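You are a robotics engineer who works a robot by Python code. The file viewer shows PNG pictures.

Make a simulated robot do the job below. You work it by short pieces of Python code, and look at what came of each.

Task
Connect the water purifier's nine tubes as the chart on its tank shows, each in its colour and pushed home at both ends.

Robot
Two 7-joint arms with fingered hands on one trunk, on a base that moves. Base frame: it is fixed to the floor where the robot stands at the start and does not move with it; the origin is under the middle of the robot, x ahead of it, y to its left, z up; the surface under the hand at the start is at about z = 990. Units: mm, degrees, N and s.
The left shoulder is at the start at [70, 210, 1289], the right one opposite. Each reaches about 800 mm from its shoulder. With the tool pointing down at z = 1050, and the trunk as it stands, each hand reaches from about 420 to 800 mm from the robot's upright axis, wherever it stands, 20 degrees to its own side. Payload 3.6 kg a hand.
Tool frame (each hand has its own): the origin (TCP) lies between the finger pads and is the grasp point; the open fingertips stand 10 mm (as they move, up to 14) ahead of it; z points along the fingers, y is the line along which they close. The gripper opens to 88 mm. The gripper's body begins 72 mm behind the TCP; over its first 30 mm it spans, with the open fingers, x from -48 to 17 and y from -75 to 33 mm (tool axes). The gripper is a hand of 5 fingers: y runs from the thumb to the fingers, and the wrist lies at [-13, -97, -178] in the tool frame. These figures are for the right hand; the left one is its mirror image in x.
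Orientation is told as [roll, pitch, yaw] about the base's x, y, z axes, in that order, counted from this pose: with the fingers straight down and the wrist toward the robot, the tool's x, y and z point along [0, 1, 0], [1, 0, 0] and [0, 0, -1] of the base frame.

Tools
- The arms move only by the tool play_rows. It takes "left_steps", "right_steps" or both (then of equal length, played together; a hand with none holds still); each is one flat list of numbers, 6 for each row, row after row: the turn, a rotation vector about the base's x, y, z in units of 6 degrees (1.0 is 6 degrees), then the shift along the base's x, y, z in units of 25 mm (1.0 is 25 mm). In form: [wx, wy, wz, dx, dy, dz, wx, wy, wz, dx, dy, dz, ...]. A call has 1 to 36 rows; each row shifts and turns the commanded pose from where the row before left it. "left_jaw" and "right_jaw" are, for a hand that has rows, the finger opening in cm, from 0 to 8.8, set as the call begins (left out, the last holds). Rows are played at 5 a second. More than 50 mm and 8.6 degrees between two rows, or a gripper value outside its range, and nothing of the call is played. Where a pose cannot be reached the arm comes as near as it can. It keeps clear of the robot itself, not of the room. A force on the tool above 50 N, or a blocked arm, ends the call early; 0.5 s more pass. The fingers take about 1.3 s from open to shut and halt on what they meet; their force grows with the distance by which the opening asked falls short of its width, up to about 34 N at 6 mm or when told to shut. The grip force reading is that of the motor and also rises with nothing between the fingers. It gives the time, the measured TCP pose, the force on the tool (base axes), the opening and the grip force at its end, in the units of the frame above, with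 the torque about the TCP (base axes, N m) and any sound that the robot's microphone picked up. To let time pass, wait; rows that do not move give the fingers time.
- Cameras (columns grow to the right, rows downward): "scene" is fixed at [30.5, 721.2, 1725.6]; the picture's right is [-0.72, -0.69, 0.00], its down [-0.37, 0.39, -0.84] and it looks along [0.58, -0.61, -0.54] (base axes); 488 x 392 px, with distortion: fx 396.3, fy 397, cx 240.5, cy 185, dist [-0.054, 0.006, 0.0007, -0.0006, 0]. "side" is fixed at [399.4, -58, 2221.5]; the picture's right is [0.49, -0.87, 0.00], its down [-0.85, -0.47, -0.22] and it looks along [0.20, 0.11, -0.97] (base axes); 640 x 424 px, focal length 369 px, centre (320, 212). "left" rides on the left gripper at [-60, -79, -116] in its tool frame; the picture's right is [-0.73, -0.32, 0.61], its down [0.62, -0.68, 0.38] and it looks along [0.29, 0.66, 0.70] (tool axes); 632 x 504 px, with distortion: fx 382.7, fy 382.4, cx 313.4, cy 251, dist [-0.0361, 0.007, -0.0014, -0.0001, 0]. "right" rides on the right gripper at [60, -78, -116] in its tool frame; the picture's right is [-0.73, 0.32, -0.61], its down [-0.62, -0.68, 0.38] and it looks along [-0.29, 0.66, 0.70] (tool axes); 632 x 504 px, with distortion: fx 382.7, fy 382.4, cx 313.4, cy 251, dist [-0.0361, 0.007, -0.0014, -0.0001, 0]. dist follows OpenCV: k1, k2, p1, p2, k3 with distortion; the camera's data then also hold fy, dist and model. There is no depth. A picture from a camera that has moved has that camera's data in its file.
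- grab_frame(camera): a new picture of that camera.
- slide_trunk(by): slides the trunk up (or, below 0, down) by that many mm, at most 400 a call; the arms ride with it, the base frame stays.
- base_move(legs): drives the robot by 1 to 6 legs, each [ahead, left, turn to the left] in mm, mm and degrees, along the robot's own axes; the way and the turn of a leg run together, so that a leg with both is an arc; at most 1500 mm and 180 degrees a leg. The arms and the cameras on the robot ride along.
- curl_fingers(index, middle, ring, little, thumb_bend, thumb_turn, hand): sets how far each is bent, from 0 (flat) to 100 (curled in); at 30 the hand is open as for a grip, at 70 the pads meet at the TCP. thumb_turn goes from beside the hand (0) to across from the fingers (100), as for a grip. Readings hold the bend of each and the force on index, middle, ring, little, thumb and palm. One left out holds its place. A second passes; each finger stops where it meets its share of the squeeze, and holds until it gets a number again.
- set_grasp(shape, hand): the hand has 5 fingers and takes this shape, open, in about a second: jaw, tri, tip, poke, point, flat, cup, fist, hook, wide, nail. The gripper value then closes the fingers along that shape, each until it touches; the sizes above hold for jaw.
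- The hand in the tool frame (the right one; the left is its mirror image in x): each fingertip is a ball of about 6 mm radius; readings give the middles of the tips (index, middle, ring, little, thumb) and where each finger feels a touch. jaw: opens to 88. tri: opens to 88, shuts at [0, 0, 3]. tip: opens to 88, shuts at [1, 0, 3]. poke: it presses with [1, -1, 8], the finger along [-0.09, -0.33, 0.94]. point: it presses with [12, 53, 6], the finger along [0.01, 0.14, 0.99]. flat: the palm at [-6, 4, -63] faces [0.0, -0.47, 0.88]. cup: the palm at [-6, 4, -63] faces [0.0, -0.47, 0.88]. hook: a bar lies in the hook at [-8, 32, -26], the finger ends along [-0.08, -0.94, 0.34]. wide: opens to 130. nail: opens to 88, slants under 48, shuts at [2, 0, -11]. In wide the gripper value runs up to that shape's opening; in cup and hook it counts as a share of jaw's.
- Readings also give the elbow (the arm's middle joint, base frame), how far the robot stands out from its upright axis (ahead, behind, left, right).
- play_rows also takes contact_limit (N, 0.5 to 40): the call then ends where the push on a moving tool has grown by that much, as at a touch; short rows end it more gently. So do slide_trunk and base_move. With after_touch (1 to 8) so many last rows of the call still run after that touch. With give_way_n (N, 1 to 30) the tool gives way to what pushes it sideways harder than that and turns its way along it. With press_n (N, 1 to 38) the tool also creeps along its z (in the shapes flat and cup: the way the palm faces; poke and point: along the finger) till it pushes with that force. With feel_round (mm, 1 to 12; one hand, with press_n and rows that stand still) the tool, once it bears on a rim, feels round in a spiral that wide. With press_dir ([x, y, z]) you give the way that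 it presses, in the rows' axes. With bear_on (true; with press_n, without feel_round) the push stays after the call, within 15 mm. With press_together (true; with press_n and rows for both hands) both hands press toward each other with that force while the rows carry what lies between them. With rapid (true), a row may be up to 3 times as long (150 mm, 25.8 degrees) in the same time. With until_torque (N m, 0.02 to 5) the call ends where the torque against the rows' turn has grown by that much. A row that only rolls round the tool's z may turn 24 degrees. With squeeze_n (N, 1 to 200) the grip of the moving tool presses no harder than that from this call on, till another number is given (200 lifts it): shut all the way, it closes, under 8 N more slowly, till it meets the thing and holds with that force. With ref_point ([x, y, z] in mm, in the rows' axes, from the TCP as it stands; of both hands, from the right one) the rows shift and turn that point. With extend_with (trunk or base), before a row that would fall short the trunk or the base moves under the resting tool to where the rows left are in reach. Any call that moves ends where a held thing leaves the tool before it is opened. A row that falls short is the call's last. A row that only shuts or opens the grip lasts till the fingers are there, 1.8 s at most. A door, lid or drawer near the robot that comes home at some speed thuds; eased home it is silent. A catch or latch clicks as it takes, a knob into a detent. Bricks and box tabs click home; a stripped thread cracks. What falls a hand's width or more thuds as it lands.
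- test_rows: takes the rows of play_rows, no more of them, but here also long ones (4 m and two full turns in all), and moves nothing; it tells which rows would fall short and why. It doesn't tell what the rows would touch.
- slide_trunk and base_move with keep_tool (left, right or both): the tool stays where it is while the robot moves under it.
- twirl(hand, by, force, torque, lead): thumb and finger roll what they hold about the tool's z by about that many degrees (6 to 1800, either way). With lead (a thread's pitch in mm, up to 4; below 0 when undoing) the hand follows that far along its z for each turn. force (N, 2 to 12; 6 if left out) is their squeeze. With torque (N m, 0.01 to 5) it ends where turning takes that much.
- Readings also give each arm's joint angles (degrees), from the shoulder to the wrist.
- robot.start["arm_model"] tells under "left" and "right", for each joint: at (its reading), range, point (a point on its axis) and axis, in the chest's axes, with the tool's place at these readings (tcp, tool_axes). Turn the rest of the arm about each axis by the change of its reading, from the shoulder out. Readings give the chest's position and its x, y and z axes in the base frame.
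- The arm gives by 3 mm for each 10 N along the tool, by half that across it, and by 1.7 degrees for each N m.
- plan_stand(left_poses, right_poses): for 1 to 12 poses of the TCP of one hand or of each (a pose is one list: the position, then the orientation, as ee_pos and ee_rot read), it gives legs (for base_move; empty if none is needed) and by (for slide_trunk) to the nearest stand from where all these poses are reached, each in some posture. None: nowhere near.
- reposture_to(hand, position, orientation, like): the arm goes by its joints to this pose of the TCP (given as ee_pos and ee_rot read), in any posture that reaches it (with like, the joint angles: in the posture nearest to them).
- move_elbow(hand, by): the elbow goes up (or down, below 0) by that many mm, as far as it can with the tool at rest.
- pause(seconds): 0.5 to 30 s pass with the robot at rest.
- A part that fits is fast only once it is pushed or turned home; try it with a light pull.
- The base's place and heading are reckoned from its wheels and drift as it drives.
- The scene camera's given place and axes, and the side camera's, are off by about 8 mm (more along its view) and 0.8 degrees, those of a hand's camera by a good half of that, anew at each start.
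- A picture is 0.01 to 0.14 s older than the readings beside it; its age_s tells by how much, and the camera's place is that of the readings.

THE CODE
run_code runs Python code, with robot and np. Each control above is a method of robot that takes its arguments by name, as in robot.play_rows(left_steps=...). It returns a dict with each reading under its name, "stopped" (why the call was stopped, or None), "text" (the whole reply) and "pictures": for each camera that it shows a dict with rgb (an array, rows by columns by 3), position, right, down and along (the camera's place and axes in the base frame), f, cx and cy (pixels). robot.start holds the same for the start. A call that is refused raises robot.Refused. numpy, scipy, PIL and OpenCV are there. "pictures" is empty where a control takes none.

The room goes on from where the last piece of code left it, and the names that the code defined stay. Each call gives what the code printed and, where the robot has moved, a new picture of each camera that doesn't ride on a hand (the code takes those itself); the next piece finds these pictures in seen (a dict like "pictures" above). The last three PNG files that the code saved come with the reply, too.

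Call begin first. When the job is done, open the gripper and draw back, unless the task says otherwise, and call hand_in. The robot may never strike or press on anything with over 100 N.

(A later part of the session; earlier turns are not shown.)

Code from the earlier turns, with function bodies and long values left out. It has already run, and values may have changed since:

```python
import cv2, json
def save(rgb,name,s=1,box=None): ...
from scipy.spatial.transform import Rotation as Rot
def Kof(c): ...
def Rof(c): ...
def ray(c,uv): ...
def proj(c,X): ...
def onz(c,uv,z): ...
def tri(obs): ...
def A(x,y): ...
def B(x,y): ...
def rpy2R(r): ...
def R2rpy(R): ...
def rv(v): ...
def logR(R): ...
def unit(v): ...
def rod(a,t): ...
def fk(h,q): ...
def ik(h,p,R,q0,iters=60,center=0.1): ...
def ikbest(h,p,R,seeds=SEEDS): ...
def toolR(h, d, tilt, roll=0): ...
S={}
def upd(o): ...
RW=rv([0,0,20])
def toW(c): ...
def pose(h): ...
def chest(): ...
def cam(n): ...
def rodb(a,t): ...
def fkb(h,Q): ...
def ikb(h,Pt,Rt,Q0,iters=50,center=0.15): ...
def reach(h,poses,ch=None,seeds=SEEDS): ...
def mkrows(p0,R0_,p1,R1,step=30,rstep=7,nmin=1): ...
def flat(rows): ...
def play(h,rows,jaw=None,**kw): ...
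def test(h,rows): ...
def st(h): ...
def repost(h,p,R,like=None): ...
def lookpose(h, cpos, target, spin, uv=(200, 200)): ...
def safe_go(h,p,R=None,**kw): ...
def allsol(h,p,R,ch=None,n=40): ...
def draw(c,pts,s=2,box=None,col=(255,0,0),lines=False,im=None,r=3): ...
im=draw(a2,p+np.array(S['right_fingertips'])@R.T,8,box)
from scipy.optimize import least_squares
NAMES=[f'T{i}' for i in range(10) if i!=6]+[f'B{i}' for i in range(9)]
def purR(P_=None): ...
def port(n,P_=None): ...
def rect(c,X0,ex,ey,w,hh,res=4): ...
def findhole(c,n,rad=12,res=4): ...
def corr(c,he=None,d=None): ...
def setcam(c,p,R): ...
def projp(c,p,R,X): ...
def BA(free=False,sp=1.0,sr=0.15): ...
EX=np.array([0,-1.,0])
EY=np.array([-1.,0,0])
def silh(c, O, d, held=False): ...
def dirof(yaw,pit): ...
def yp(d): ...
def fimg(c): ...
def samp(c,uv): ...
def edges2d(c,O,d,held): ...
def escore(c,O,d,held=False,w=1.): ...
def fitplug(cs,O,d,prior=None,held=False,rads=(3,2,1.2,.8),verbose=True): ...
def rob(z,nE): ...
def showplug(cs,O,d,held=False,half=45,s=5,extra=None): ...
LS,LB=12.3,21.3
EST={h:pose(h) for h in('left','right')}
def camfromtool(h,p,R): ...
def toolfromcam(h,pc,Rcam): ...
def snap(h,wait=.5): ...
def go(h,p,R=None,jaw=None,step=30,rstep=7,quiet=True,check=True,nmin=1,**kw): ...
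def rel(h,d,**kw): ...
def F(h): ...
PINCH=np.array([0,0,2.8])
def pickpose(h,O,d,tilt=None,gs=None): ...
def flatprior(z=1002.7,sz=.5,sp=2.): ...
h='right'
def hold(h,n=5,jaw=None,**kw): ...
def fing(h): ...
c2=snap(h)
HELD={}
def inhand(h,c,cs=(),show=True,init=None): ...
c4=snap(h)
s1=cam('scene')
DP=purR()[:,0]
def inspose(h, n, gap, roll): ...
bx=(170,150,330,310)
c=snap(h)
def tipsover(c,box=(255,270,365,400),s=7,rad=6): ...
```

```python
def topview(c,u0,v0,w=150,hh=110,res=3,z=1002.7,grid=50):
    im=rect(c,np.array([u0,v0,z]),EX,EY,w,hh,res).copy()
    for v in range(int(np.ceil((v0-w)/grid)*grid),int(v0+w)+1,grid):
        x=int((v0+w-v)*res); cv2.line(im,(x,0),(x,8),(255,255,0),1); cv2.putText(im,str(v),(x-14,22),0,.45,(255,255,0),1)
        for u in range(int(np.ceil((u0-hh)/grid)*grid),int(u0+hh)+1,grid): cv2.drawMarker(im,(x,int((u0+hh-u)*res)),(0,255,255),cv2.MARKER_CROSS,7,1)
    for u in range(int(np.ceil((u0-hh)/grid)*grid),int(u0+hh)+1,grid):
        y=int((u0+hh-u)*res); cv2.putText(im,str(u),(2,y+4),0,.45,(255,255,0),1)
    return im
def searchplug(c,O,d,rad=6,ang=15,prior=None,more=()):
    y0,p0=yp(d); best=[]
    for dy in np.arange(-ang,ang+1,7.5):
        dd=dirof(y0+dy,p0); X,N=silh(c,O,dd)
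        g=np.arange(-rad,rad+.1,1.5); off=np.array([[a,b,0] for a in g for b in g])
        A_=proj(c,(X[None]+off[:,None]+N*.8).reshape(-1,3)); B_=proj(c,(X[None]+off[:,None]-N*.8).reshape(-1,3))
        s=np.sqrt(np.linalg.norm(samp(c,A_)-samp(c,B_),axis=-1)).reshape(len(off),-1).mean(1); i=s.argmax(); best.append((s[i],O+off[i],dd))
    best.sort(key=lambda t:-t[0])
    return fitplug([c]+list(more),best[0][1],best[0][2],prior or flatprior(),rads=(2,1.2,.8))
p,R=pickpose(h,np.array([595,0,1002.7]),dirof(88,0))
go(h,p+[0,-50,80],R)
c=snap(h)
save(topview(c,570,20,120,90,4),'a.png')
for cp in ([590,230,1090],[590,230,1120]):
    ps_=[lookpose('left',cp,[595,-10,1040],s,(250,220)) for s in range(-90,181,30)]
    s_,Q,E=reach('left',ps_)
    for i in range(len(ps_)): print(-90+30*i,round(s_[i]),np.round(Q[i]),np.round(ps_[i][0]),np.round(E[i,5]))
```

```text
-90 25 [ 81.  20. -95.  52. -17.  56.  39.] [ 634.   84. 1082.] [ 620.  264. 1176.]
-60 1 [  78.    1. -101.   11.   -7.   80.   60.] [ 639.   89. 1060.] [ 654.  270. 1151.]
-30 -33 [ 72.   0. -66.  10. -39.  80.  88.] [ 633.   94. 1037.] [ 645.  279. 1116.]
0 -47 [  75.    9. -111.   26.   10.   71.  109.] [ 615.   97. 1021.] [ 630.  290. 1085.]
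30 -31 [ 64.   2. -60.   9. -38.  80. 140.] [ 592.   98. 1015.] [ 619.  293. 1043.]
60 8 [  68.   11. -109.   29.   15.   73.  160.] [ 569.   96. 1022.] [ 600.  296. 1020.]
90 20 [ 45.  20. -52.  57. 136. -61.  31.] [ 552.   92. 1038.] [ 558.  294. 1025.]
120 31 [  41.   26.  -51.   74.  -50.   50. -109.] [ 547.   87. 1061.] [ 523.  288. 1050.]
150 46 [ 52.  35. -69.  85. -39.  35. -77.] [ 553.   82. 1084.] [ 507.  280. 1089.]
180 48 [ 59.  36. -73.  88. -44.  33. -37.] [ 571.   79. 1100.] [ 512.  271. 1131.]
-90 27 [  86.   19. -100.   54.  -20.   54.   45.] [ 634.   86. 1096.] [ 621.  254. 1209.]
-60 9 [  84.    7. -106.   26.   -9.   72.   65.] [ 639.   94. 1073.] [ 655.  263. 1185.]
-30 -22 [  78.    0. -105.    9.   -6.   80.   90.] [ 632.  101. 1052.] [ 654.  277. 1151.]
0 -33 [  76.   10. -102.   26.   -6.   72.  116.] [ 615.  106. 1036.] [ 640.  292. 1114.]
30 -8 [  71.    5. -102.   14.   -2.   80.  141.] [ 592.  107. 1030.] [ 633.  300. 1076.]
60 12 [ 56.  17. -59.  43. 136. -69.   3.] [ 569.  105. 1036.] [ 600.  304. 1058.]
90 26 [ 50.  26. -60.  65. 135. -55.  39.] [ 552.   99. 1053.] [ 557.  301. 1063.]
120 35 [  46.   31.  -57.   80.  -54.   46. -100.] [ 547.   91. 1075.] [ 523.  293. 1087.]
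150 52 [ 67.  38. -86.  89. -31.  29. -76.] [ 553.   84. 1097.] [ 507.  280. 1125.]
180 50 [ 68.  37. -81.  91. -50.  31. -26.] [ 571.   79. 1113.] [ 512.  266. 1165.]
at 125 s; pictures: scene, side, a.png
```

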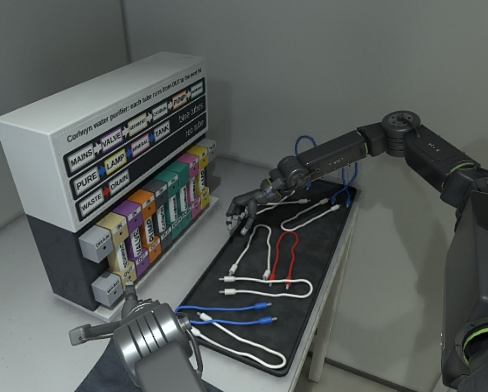

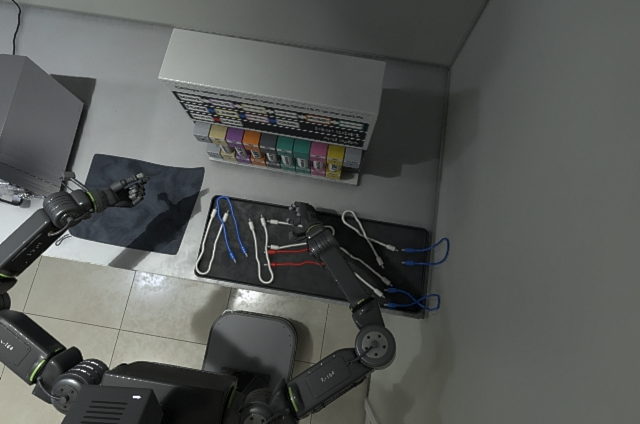

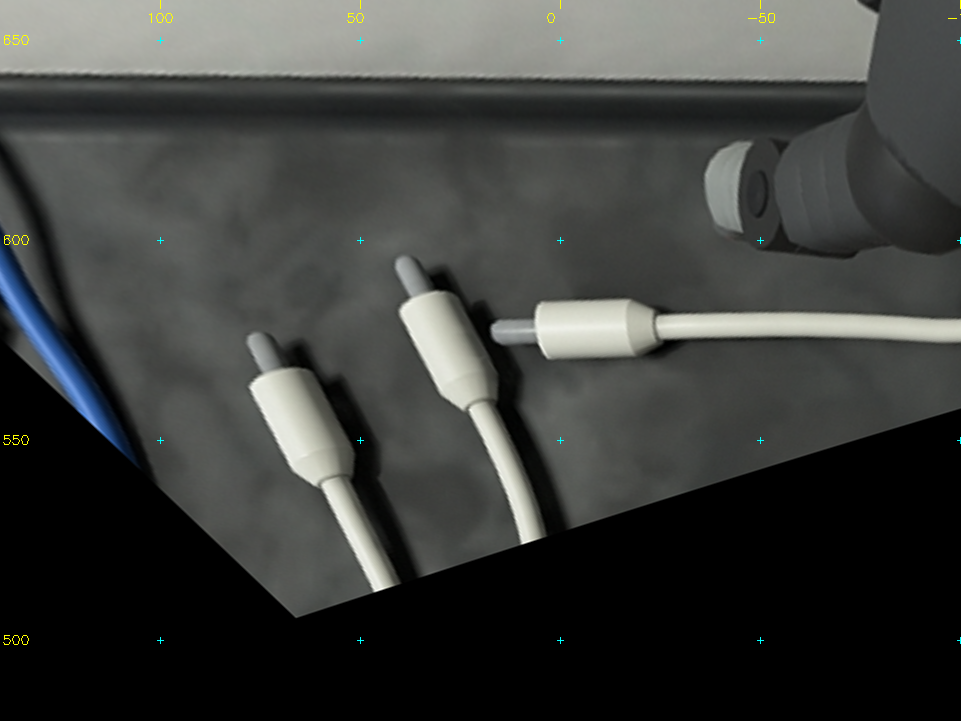

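```python
O,d,_=searchplug(c,np.array([577.5,5,1002.7]),dirof(93,2))
p,R=lookpose('left',[575,225,1095],[577,0,1030],150,(230,200))
go('left',p+[0,60,80],R); go('left',p,R,quiet=False)
p,R=pickpose(h,O,dirof(yp(d)[0],0))
go(h,p+[0,0,18]-d*22,R,step=20)
c=snap(h); cl=snap('left')
O,d,_=fitplug([c,cl],O,d)
a1=showplug([c,cl],O,d)
p,R=pickpose(h,O,dirof(yp(d)[0],0))
go(h,p+[0,0,12],R,step=10)
go(h,p+[0,0,3],R,step=3,contact_limit=3)
o=go(h,p+[0,0,-3],R,step=1,contact_limit=2)
c=snap(h); cl=snap('left'); print(c['tp']-p,S['right_mean force']); fing(h); print(S.get('right_touch'))
O,d,_=fitplug([c,cl],O,d)
print('tips world',c['tp']+c['tips'][[0,4]]@c['tR'].T)
save(np.hstack([a1,showplug([c,cl],O,d)]),'b.png'); save(cl['rgb'],'a.png',1.5)
```

```text
plug O [ 577.24    3.49 1003.22] yaw,pitch [93.2  4.4] inliers 0.98
go left err [ 1.7  -1.07 -3.53] rot [ 0.24  0.08 -0.11] q [ 67.  50. -79.  98. -30.  39. -72.]
go left err [-1.97  2.06  0.57] rot [ 0.14  0.11 -0.11] q [ 59.  39. -80.  91. -33.  34. -78.]
plug O [ 576.93    4.66 1000.93] yaw,pitch [94.6  5.2] inliers 0.72
STOPPED: stopped in row 4 (right hand): the force on the tool changed by as much as was asked; the commanded pose now lies on the row's line, as far along as the tool got
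go right err [1.35 2.53 4.63] rot [-0.01  0.1   0.18] q [  88.   48. -115.   95. -104.   11. -114.]
[0.8  2.48 2.3 ] [-0.23, -0.27, 0.38]
open 24.5 grip 0.0 ff [0.1, 0.0, 0.0, 0.1, 0.1, 0.1] tips [-0.2, 18.9, 2.8] [-0.1, -19.0, 2.7] F [ 0.44 -0.26  0.3 ]
[None, None, None, None, [-4.9, -20.6, 9.7]]
plug O [ 577.04    5.   1001.18] yaw,pitch [94.3  4.3] inliers 0.73
tips world [[ 597.55   -3.4  1003.15]
 [ 559.78   -6.53 1003.2 ]]
at 137 s; pictures: scene, side, b.png, a.png
```

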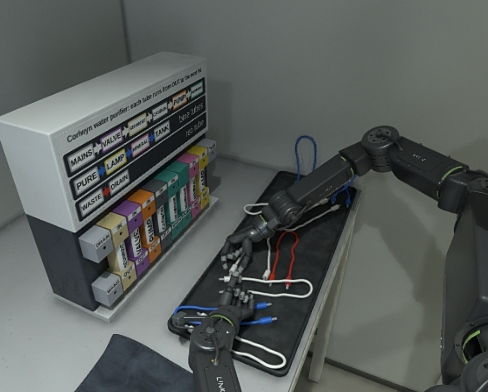

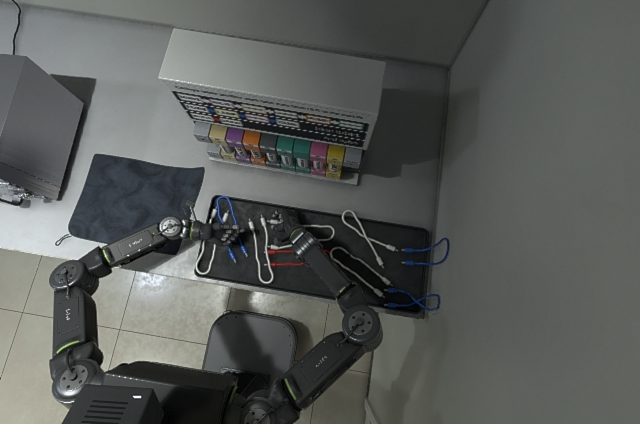

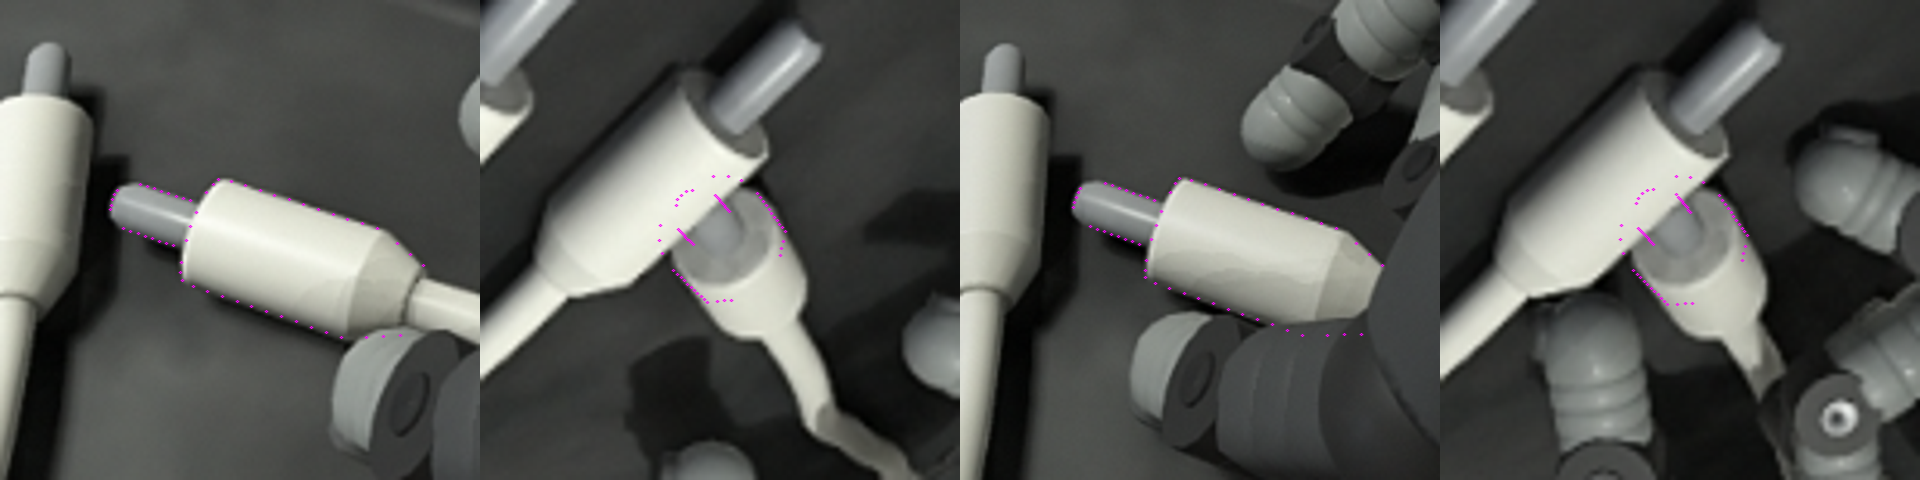

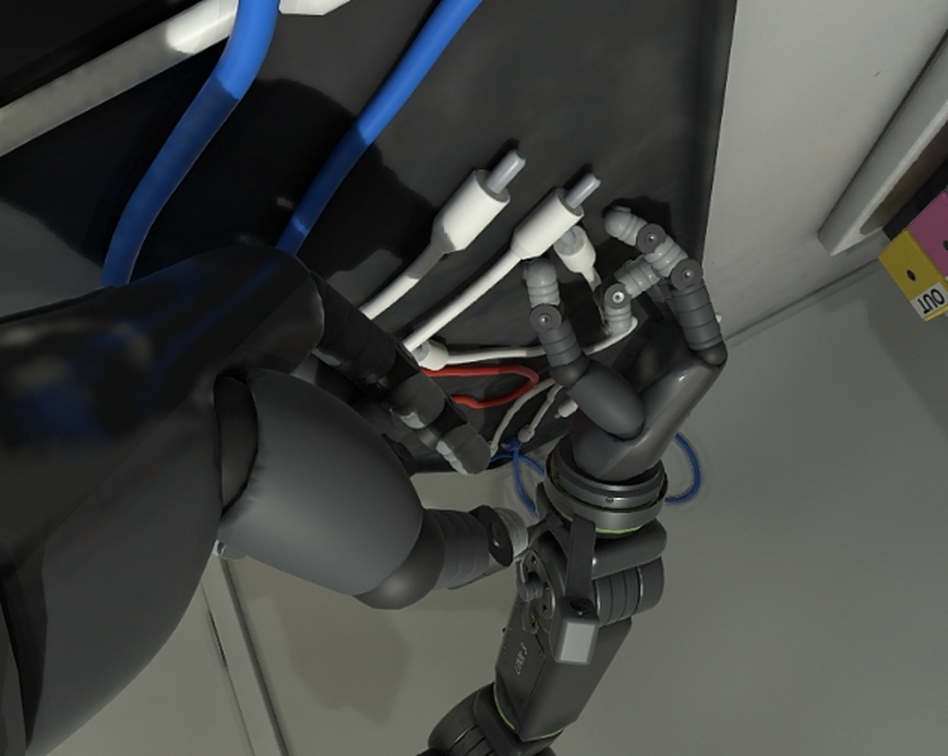

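```python
p,R=pickpose(h,O,dirof(yp(d)[0],0))
go(h,[p[0],p[1],EST[h][0][2]],R)
def front(c,X,half=32,res=10):
    v=unit(X-c['position']); ex=unit(np.cross(v,[0,0,1.])); ey=np.cross(v,ex); return rect(c,X,ex,ey,half,half,res)
def pinchpt(h): return EST[h][0]+EST[h][1]@PINCH
ims=[]
o=hold(h,8,jaw=0,squeeze_n=5); fing(h); print(S.get('right_touch'))
cl=snap('left'); ims.append(front(cl,pinchpt(h)))
rel(h,[0,0,30],step=8); fing(h); print(S.get('right_touch'))
c=snap(h); cl=snap('left'); ims.append(front(cl,pinchpt(h))); HELD.pop(h,None); a1=inhand(h,c)
o=hold(h,6,jaw=0,squeeze_n=200); fing(h); print(S.get('right_touch'))
c=snap(h); cl=snap('left'); ims.append(front(cl,pinchpt(h))); a2=inhand(h,c)
save(np.hstack(ims),'a.png'); save(np.hstack([a1,a2]),'b.png')
```

```text
open 0.9 grip 3.1 ff [4.9, 0.1, 0.0, 0.0, 5.5, 0.0] tips [0.3, 11.6, 4.4] [0.3, -11.3, 4.1] F [-0.26 -0.12  2.  ]
[[-0.3, 7.3, 4.7], None, None, None, [-0.5, -7.2, 4.1]]
open 1.3 grip 3.0 ff [4.6, 0.1, 0.0, 0.0, 4.7, 0.1] tips [0.3, 11.6, 4.4] [0.3, -11.3, 4.1] F [-0.08 -0.5   0.1 ]
[[0.9, 7.1, 5.1], None, None, None, [0.0, -7.7, 4.0]]
in hand: O [ 8.44 -0.28 11.4 ] tilt 33.0 side -1.5 grip s 11.8 off [-1.43  0.03  2.2 ] inl 0.77
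open 2.4 grip 15.3 ff [16.1, 0.0, 0.0, 0.1, 15.8, 0.0] tips [-0.3, 10.4, 4.1] [0.7, -10.3, 3.2] F [ 0.23 -0.83 -0.8 ]
[[0.4, 6.8, 3.2], None, None, None, [0.6, -6.8, 4.4]]
in hand: O [ 8.76 -0.1  11.08] tilt 32.2 side -0.7 grip s 11.8 off [-1.25  0.05  1.98] inl 0.81
at 144 s; pictures: scene, side, a.png, b.png
```

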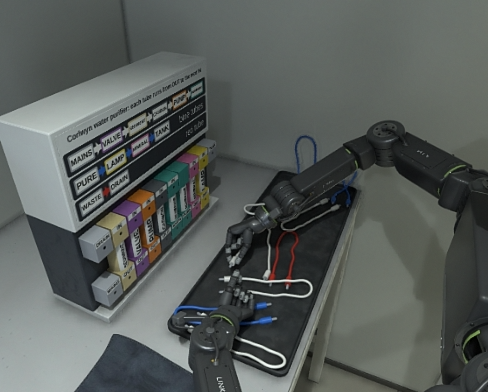

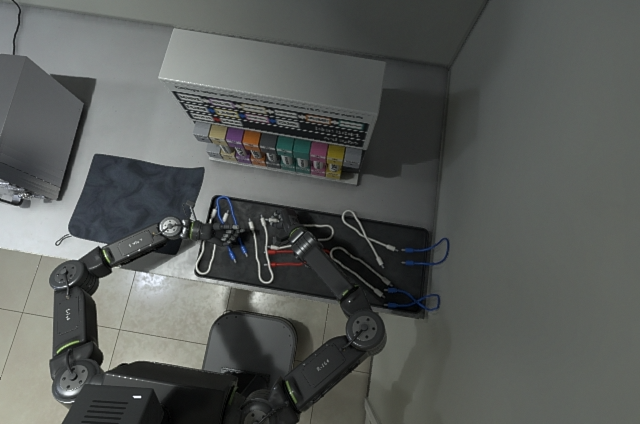

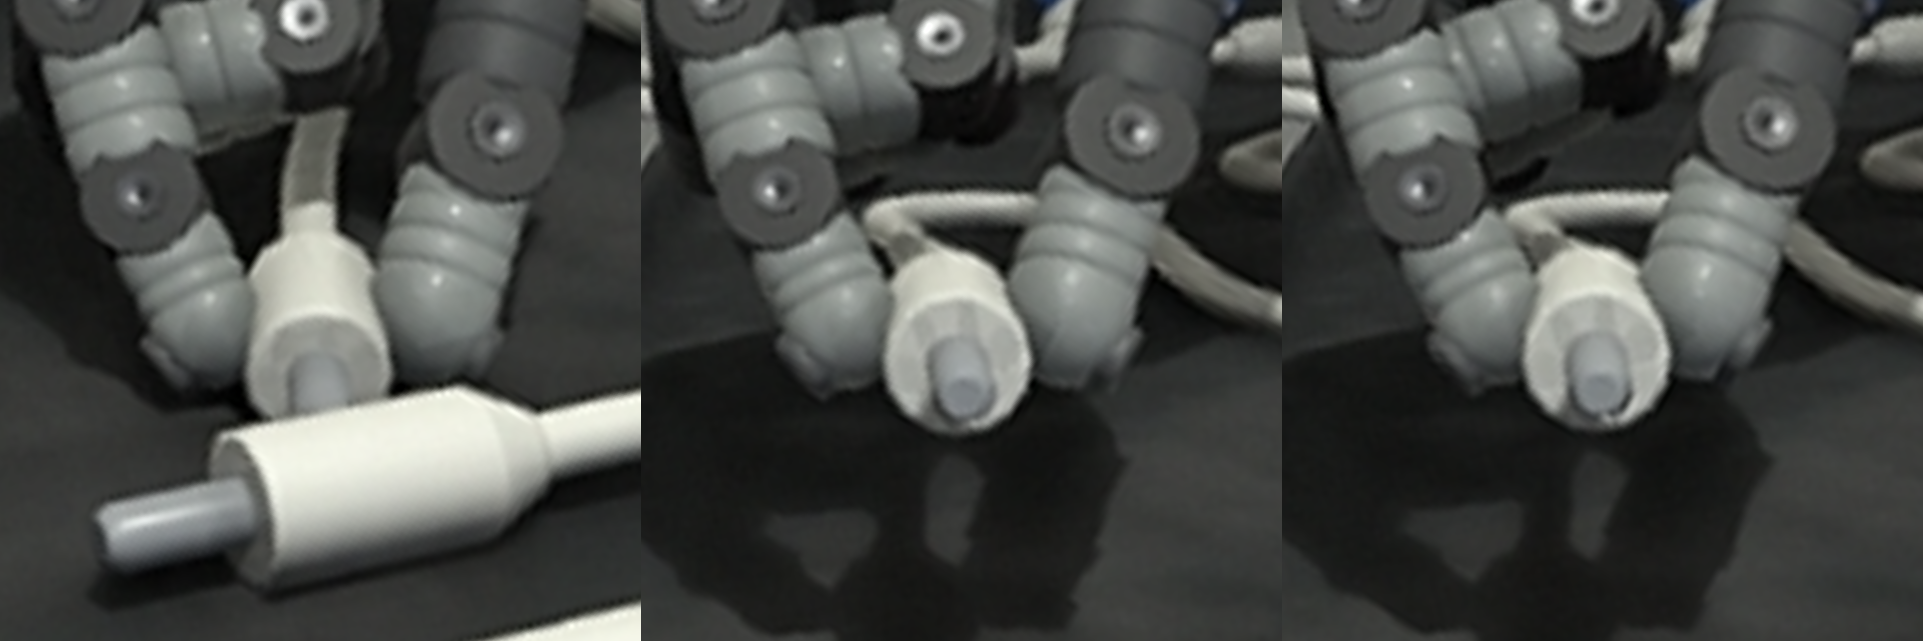

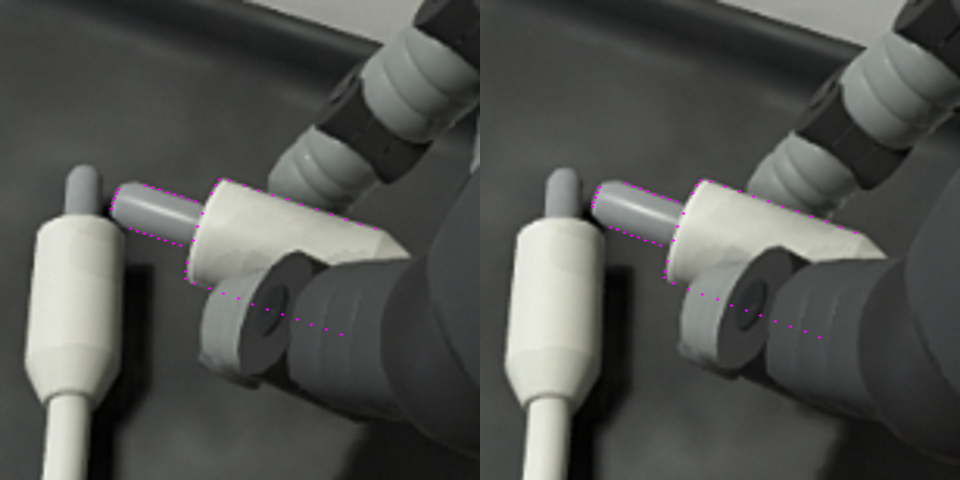

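```python
ims=[];ims2=[]
def about(h,w,d=(0,0,0),**kw):
    p,R=EST[h]; X=p+R@PINCH; R2=rv(w)@R; return go(h,X+np.array(d,float)-R2@PINCH,R2,**kw)
def obs(h='right'):
    c=snap(h); cl=snap('left'); ims.append(front(cl,pinchpt(h),32,7)); ims2.append(cv2.resize(inhand(h,c),(449,449))); print('   ',S[h+'_finger forces'],S.get(h+'_touch'),S['time'])
upd(robot.pause(seconds=5)); obs()
about(h,[0,0,0],[0,0,25],step=10); obs()
about(h,d*15,rstep=4); obs()
about(h,d*15,rstep=4); obs()
save(np.vstack([np.hstack(ims),np.hstack(ims2)]),'a.png')
```

```text
in hand: O [ 8.73 -0.53 11.66] tilt 31.3 side -2.5 grip s 12.1 off [-1.58 -0.01  2.6 ] inl 0.80
    [15.7, 0.0, 0.0, 0.1, 15.8, 0.0] [[1.9, 6.6, 4.2], None, None, None, [1.6, -7.4, 3.4]] 150.3
in hand: O [ 8.74 -0.48 11.72] tilt 31.0 side -2.2 grip s 12.1 off [-1.62 -0.02  2.69] inl 0.74
    [15.6, 0.0, 0.0, 0.0, 15.8, 0.1] [[1.6, 6.4, 4.1], None, None, None, [1.5, -7.2, 4.7]] 152.7
in hand: O [ 9.51  0.   11.89] tilt 28.1 side 0.5 grip s 12.7 off [-1.66 -0.11  3.12] inl 0.81
    [15.6, 0.0, 0.0, 0.0, 15.4, 0.0] [[0.4, 5.4, 3.6], None, None, None, [2.4, -6.9, 3.9]] 156.4
in hand: O [ 8.91 -0.05 12.52] tilt 27.5 side -0.6 grip s 12.4 off [-2.08  0.08  4.  ] inl 0.80
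    [15.5, 0.0, 0.0, 0.0, 15.4, 0.0] [[1.3, 6.2, 3.7], None, None, None, [1.4, -6.5, 4.1]] 158.8
at 159 s; pictures: scene, side, a.png
```

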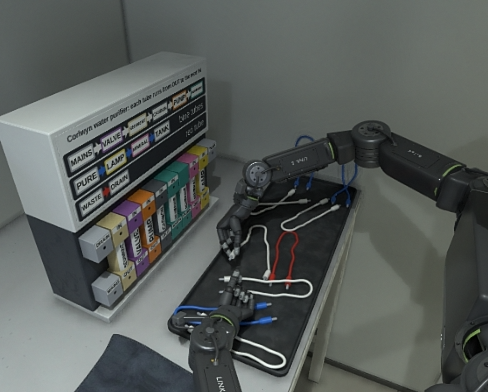

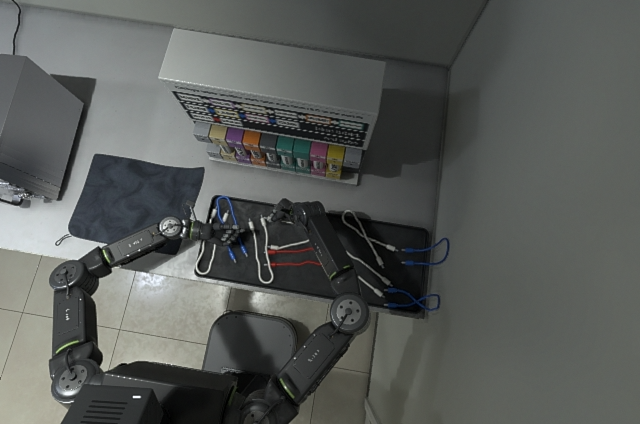

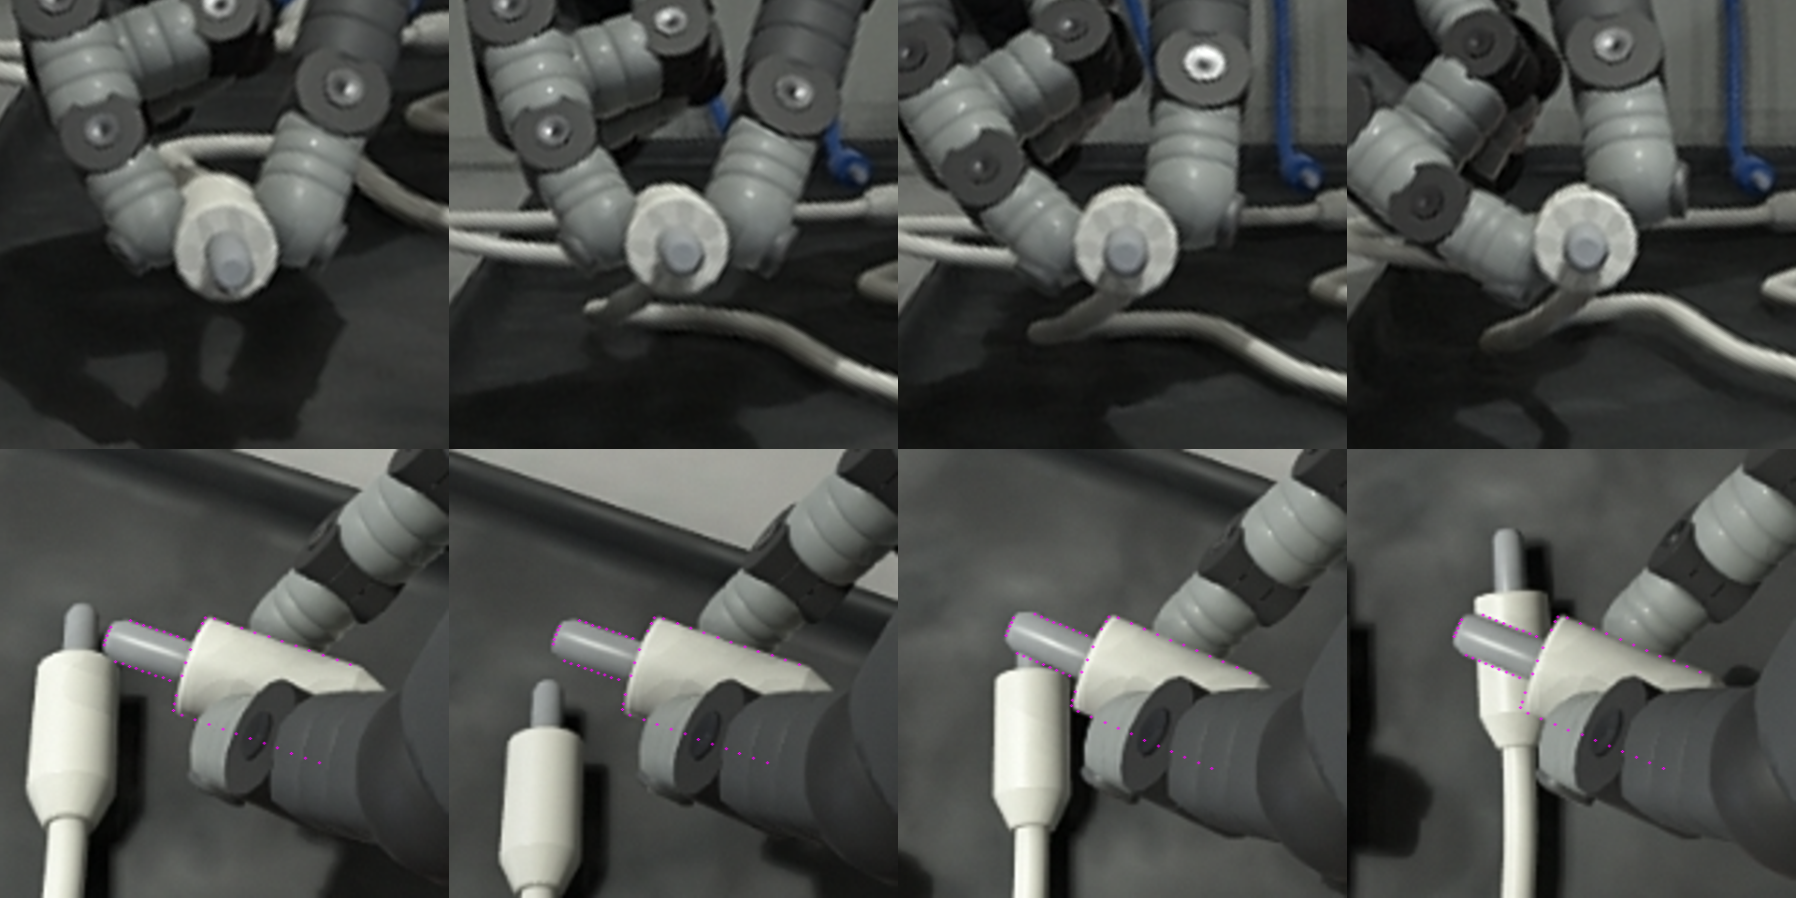

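```python
p,R=pickpose(h,np.array([580,-5,1001.5]),dirof(92,0))
go(h,p+[0,0,12],R,step=15,rstep=7,jaw=0,squeeze_n=5)
o=go(h,p+[0,0,-2],R,step=3,contact_limit=2)
fing(h); print(EST[h][0]-p)
hold(h,4,jaw=2.4)
rel(h,[0,-15,15],step=10)
c=snap(h); cl=snap('left')
O,d,_=searchplug(c,np.array([580,-5,1001.5]),dirof(92,3),prior=flatprior(1001.3))
save(showplug([c,cl],O,d),'a.png')
```

```text
STOPPED: stopped in row 5 (right hand): the force on the tool changed by as much as was asked; the commanded pose now lies on the row's line, as far along as the tool got
go right err [0.5  0.8  5.16] rot [-0.1 -0.1  0.1] q [  88.   49. -115.   96. -114.   12. -104.]
open 1.8 grip 2.9 ff [4.9, 0.0, 0.0, 0.0, 5.2, 0.0] tips [1.1, 10.0, 4.2] [0.7, -10.8, 3.3] F [ 0.09 -0.03  1.3 ]
[0.5  0.8  3.16]
plug O [ 580.54   -5.02 1001.86] yaw,pitch [95.7  3.7] inliers 0.86
at 166 s; pictures: scene, side, a.png
```

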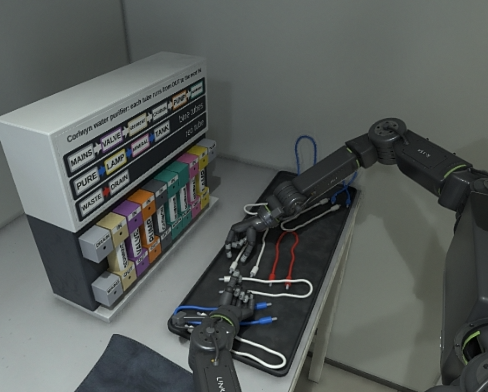

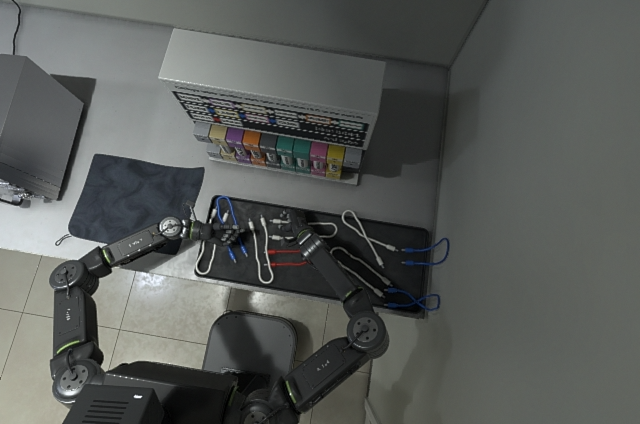

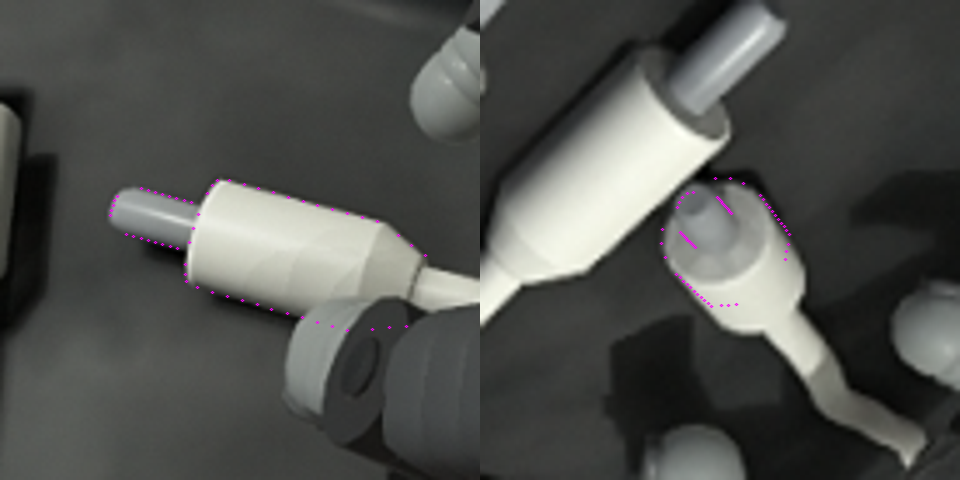

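```python
ZF=1001.3
def mf(h): return RW.T@np.array(S[h+'_mean force'])
p,R=pickpose(h,O,dirof(yp(d)[0],0),tilt=43)
go(h,p+[0,0,12],R,step=10,jaw=2.0)
go(h,p+[0,0,4],R,step=4)
o=go(h,p+[0,0,-3],R,step=1,contact_limit=2)
print(EST[h][0]-p); fing(h); print(S.get('right_touch'))
hold(h,6,jaw=0,squeeze_n=3); fing(h); print(S.get('right_touch'),mf(h))
ims=[];ims2=[]
obs()
play(h,[[0,0,0,0,0,-1/25]]*3+[[0]*6]*3); fing(h); print(S.get('right_touch'),mf(h))
obs()
hold(h,4,jaw=0,squeeze_n=6); fing(h)
play(h,[[0,0,0,0,0,4/25]]*3+[[0,0,0,0,0,10/25]]*3); EST[h]=pose(h); fing(h)
obs()
save(np.vstack([np.hstack(ims),np.hstack(ims2)]),'a.png')
```

```text
STOPPED: stopped in row 7 (right hand): the force on the tool changed by as much as was asked; the commanded pose now lies on the row's line, as far along as the tool got
[ 0.01 -0.02  0.09]
open 20.7 grip 0.2 ff [0.3, 0.0, 0.0, 0.0, 0.5, 0.0] tips [0.3, 15.2, 2.3] [-0.2, -17.1, 2.2] F [0.07 0.19 0.7 ]
[[-4.4, 16.6, 8.6], None, None, None, [-3.9, -17.5, 9.0]]
open 7.7 grip 2.9 ff [2.9, 0.0, 0.1, 0.0, 3.6, 0.0] tips [1.1, 11.3, 4.1] [0.7, -12.0, 2.7] F [ 0.03 -0.22  1.  ]
[[-0.4, 7.3, 4.3], None, None, None, [0.3, -8.1, 5.1]] [-0.58 -0.09  1.26]
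in hand: O [ 9.06 -0.64 12.08] tilt 38.7 side -2.7 grip s 12.9 off [-0.99 -0.03  1.24] inl 0.81
    [3.0, 0.0, 0.0, 0.0, 3.6, 0.1] [[0.5, 6.8, 3.5], None, None, None, [0.5, -7.9, 3.8]] 172.3
open 8.1 grip 2.6 ff [4.3, 0.1, 0.1, 0.0, 6.0, 0.0] tips [1.1, 11.3, 4.1] [0.7, -12.0, 2.7] F [-1.22 -1.9   4.7 ]
[[-0.1, 8.2, 5.2], None, None, None, [-0.6, -9.8, 5.5]] [-0.17 -1.35  4.21]
in hand: O [ 9.28 -0.33 11.78] tilt 39.1 side -2.4 grip s 12.9 off [-0.69  0.21  0.86] inl 0.77
    [4.3, 0.0, 0.0, 0.1, 5.9, 0.0] [[0.4, 8.0, 4.2], None, None, None, [-1.2, -9.8, 6.1]] 174.6
open 10.0 grip 6.0 ff [6.0, 0.0, 0.0, 0.1, 9.5, 0.1] tips [1.2, 9.4, 3.4] [0.6, -11.1, 2.6] F [-1.37 -1.42  3.6 ]
open 8.2 grip 3.4 ff [3.1, 0.0, 0.0, 0.0, 3.0, 0.1] tips [0.5, 11.3, 3.6] [0.9, -11.7, 2.9] F [-0.48 -0.15 -0.1 ]
in hand: O [ 9.72 -0.71 11.01] tilt 31.9 side -2.6 grip s 12.6 off [-0.98 -0.14  1.55] inl 0.76
    [3.1, 0.1, 0.0, 0.1, 3.1, 0.1] [[-0.1, 6.9, 3.6], None, None, None, [0.0, -7.1, 4.2]] 178.6
at 179 s; pictures: scene, side, a.png
```

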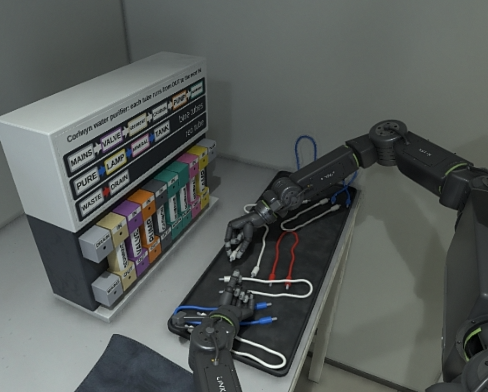

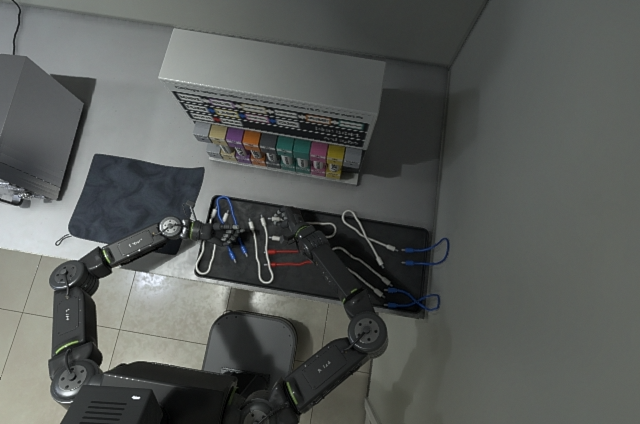

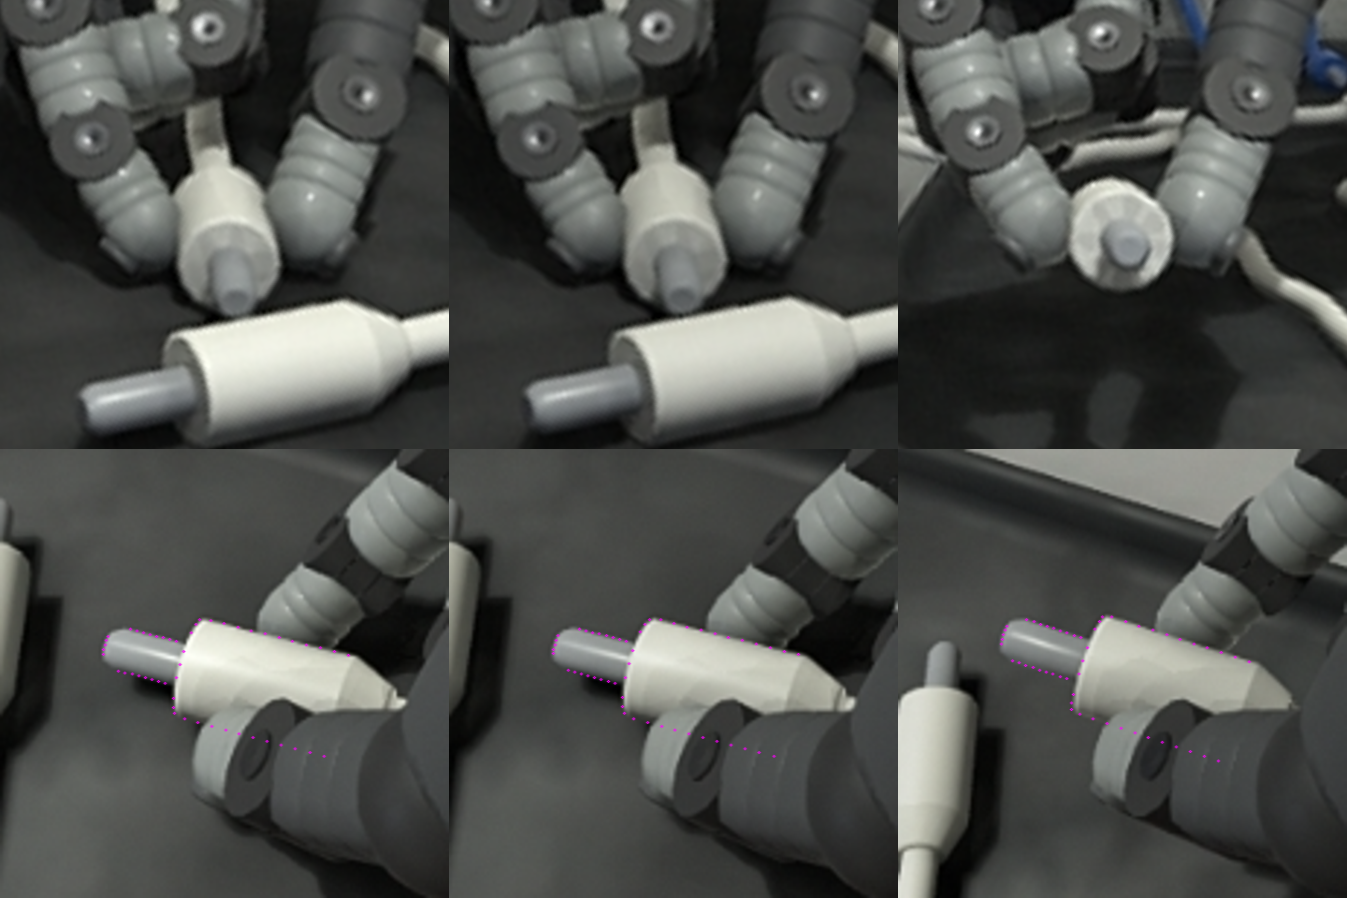

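```python
p,R=pickpose(h,O,dirof(yp(d)[0],0),tilt=43)
go(h,p+[0,0,4],R,step=12)
o=go(h,p+[0,0,-3],R,step=1,contact_limit=2)
hold(h,3,jaw=2.0)
rel('left',[0,60,90]); go('left',[620,330,1230],toolR('left',[1,0,0],45,90))
c=snap(h)
O,d,_=searchplug(c,O,d,rad=3,ang=8,prior=flatprior(1001.5))
p,R=pickpose(h,O,dirof(yp(d)[0],0),tilt=43); print(EST[h][0]-p)
save(showplug([c],O,d),'a.png')
```

```text
STOPPED: stopped in row 6 (right hand): the force on the tool changed by as much as was asked; the commanded pose now lies on the row's line, as far along as the tool got
plug O [ 580.56   -4.26 1002.11] yaw,pitch [96.8  3.8] inliers 0.81
[0.62 0.02 0.38]
at 188 s; pictures: scene, side, a.png
```

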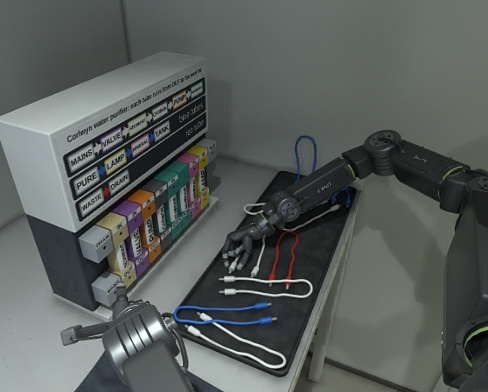

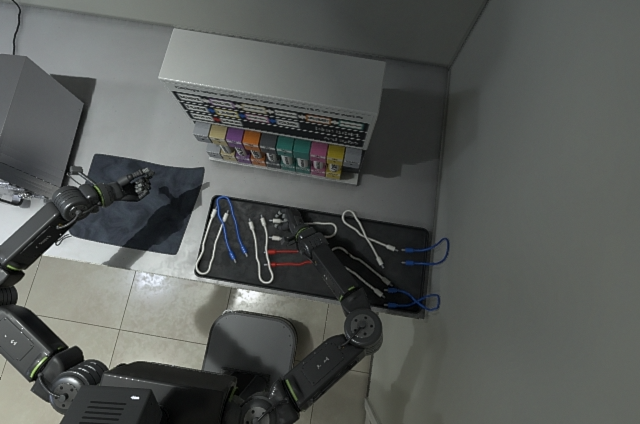

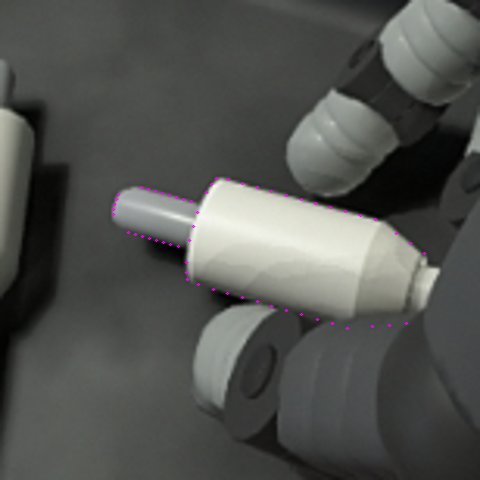

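```python
USED=set()
def refine(c,verbose=True,skip=()):
    ob={}
    for n in NAMES:
        if n in USED or n in skip: continue
        f=findhole(c,n,4)
        if f and 5.8<f[3]<9 and f[1]>3: ob[n]=f[0]
    if len(ob)<2:
        if verbose: print('refine: holes',list(ob))
        return None
    p0,R0_=c['position'].copy(),Rof(c); X=np.array([port(n) for n in ob]); U=np.array(list(ob.values()))
    f=lambda x:np.r_[((projp(c,p0+x[:3],rv(x[3:])@R0_,X)-U)/.25).ravel(),x[:3]/.8,x[3:]/.05]
    s=least_squares(f,np.zeros(6),loss=lambda z:rob(z,2*len(ob)))
    setcam(c,p0+s.x[:3],rv(s.x[3:])@R0_); c['tp'],c['tR']=toolfromcam(c['name'],c['position'],Rof(c)); EST[c['name']]=(c['tp'],c['tR'])
    if verbose: print('refine',list(ob),s.x,'res %.2f'%(np.sqrt(np.median(s.fun[:2*len(ob)]**2))*.25))
    return s.x
def pinch(h,sq=20,press=4):
    hold(h,5,jaw=0,squeeze_n=3)
    play(h,[[0,0,0,0,0,-press/2/25]]*2+[[0]*6]*2)
    hold(h,2,jaw=0,squeeze_n=sq); fing(h)
    play(h,[[0,0,0,0,0,press/25]]+[[0,0,0,0,0,6/25]]*2,jaw=0,squeeze_n=sq); EST[h]=(EST[h][0]+[0,0,12],EST[h][1]); fing(h); HELD.pop(h,None)
go(h,[p[0],p[1],EST[h][0][2]],R)
pinch(h)
ims=[inhand(h,snap(h,0))]
go(h,[650,10,1060],toolR(h,dirof(45,0),40,40),step=20,rstep=7); fing(h)
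ims.append(inhand(h,snap(h,0)))
go(h,*inspose(h,'B4',25,80),step=20,rstep=7); fing(h)
c=snap(h); refine(c); ims.append(inhand(h,c)); print(S['time'])
save(np.hstack(ims),'a.png'); save(c['rgb'],'b.png',1.5)
```

```text
open 7.3 grip 19.8 ff [19.5, 0.1, 0.0, 0.1, 21.9, 0.0] tips [1.5, 8.8, 3.4] [1.0, -10.6, 1.5] F [-1.71 -1.19  6.3 ]
open 8.0 grip 9.1 ff [9.4, 0.0, 0.0, 0.0, 9.5, 0.0] tips [-0.3, 10.1, 2.7] [1.0, -10.6, 1.5] F [-0.64 -1.47  0.5 ]
in hand: O [ 8.88 -0.37 11.33] tilt 39.1 side -1.9 grip s 12.3 off [-0.64  0.04  0.79] inl 0.77
STOPPED: stopped in row 10 (right hand): the held thing left the tool; the commanded pose is now the measured one
Traceback (most recent call last):
  File "code37", line 26, in <module>
    go(h,[650,10,1060],toolR(h,dirof(45,0),40,40),step=20,rstep=7); fing(h)
    ~~^^^^^^^^^^^^^^^^^^^^^^^^^^^^^^^^^^^^^^^^^^^^^^^^^^^^^^^^^^^^
  File "code22", line 28, in go
    if o['stopped'] and 'contact_limit' not in kw: raise RuntimeError('stopped '+o['text'])
                                                   ^^^^^^^^^^^^^^^^^^^^^^^^^^^^^^^^^^^^^^^^
RuntimeError: stopped time: 198.6
left_ee_pos: [471.8, 521.3, 1231.4]
left_ee_rot: [-135.9, 89.9, 19.2]
left_wrist_force: [-0.3, -0.6, -0.4]
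left_moment: [0.0, 0.01, 0.0]
left_opening: 13.6
left_grasp_force: 0.1
left_shape: tip
left_bend: [64.0, 93.0, 95.0, 96.0, 64.0, 100.0]
left_finger forces: [0.0, 0.1, 0.0, 0.0, 0.1, 0.1]
left_fingertips: [[0.6, 12.5, 2.4], [6.6, -1.6, -40.1], [20.7, -6.4, -47.3], [31.8, -6.7, -52.4], [-0.1, -13.8, 2.2]]
left_joint angles: [102.8, 64.7, -100.2, 99.3, -71.0, 38.5, -17.2]
left_elbow: [9.3, 627.4, 1327.1]
right_ee_pos: [606.8, 232.0, 1059.3]
right_ee_rot: [40.0, 39.4, -24.8]
right_wrist_force: [-0.1, 0.6, 0.0]
right_moment: [0.01, 0.01, -0.02]
right_opening: 0.1
right_grasp_force: 8.2
right_shape: tip
right_bend: [68.0, 93.0, 95.0, 96.0, 70.0, 100.0]
right_finger forces: [0.1, 0.0, 0.0, 0.0, 0.0, 0.0]
right_fingertips: [[1.1, 4.5, 4.6], [-6.2, -3.2, -39.5], [-20.4, -6.3, -46.6], [-29.4, -7.8, -51.6], [-0.4, -5.3, 4.0]]
right_joint angles: [97.0, 33.0, -115.4, 78.7, -84.4, 39.0, -64.5]
right_elbow: [404.3, -113.6, 1314.2]
right joints allow a turn about the tool's z of: [50.0, -130.0]
trunk travel left (down, up): [-831.0, 109.0]
robot x, y, heading: [-33.0, 100.6, 19.7]
stands out: [676.0, 267.0, 544.0, 432.0]
chest position: [-34.3, 104.4, 1294.7]
chest axes: [[0.9404, 0.3401, -0.0033], [-0.3401, 0.9404, -0.0006], [0.0029, 0.0017, 1.0]]
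stopped in row 10 (right hand): the held thing left the tool; the commanded pose is now the measured one
at 199 s; pictures: scene, side
```

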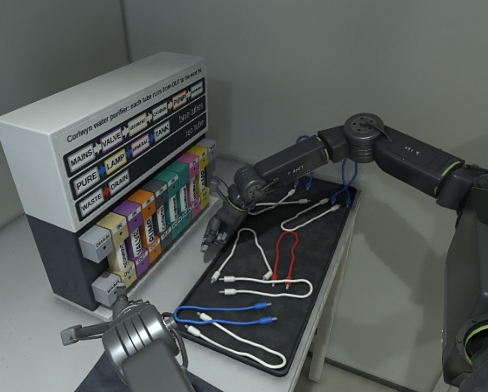

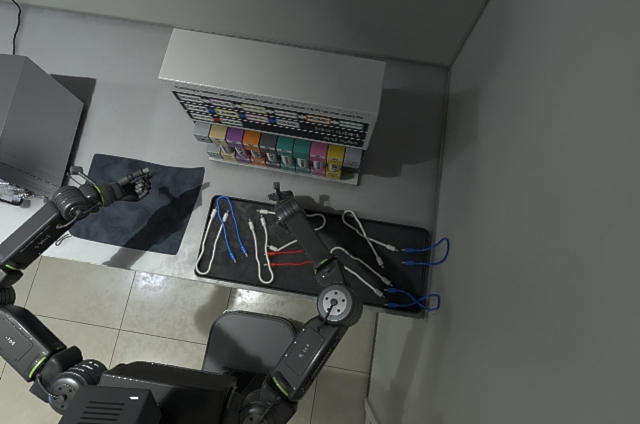

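```python
hold(h,3,jaw=2.6)
p,R=pickpose(h,np.array([595,0,1002.7]),dirof(88,0))
go(h,p+[0,-40,110],R)
c=snap(h)
save(topview(c,570,-10,150,100,4,z=1001.5),'a.png'); save(c['rgb'],'b.png',1.5)
```

```text
at 203 s; pictures: scene, side, a.png, b.png
```

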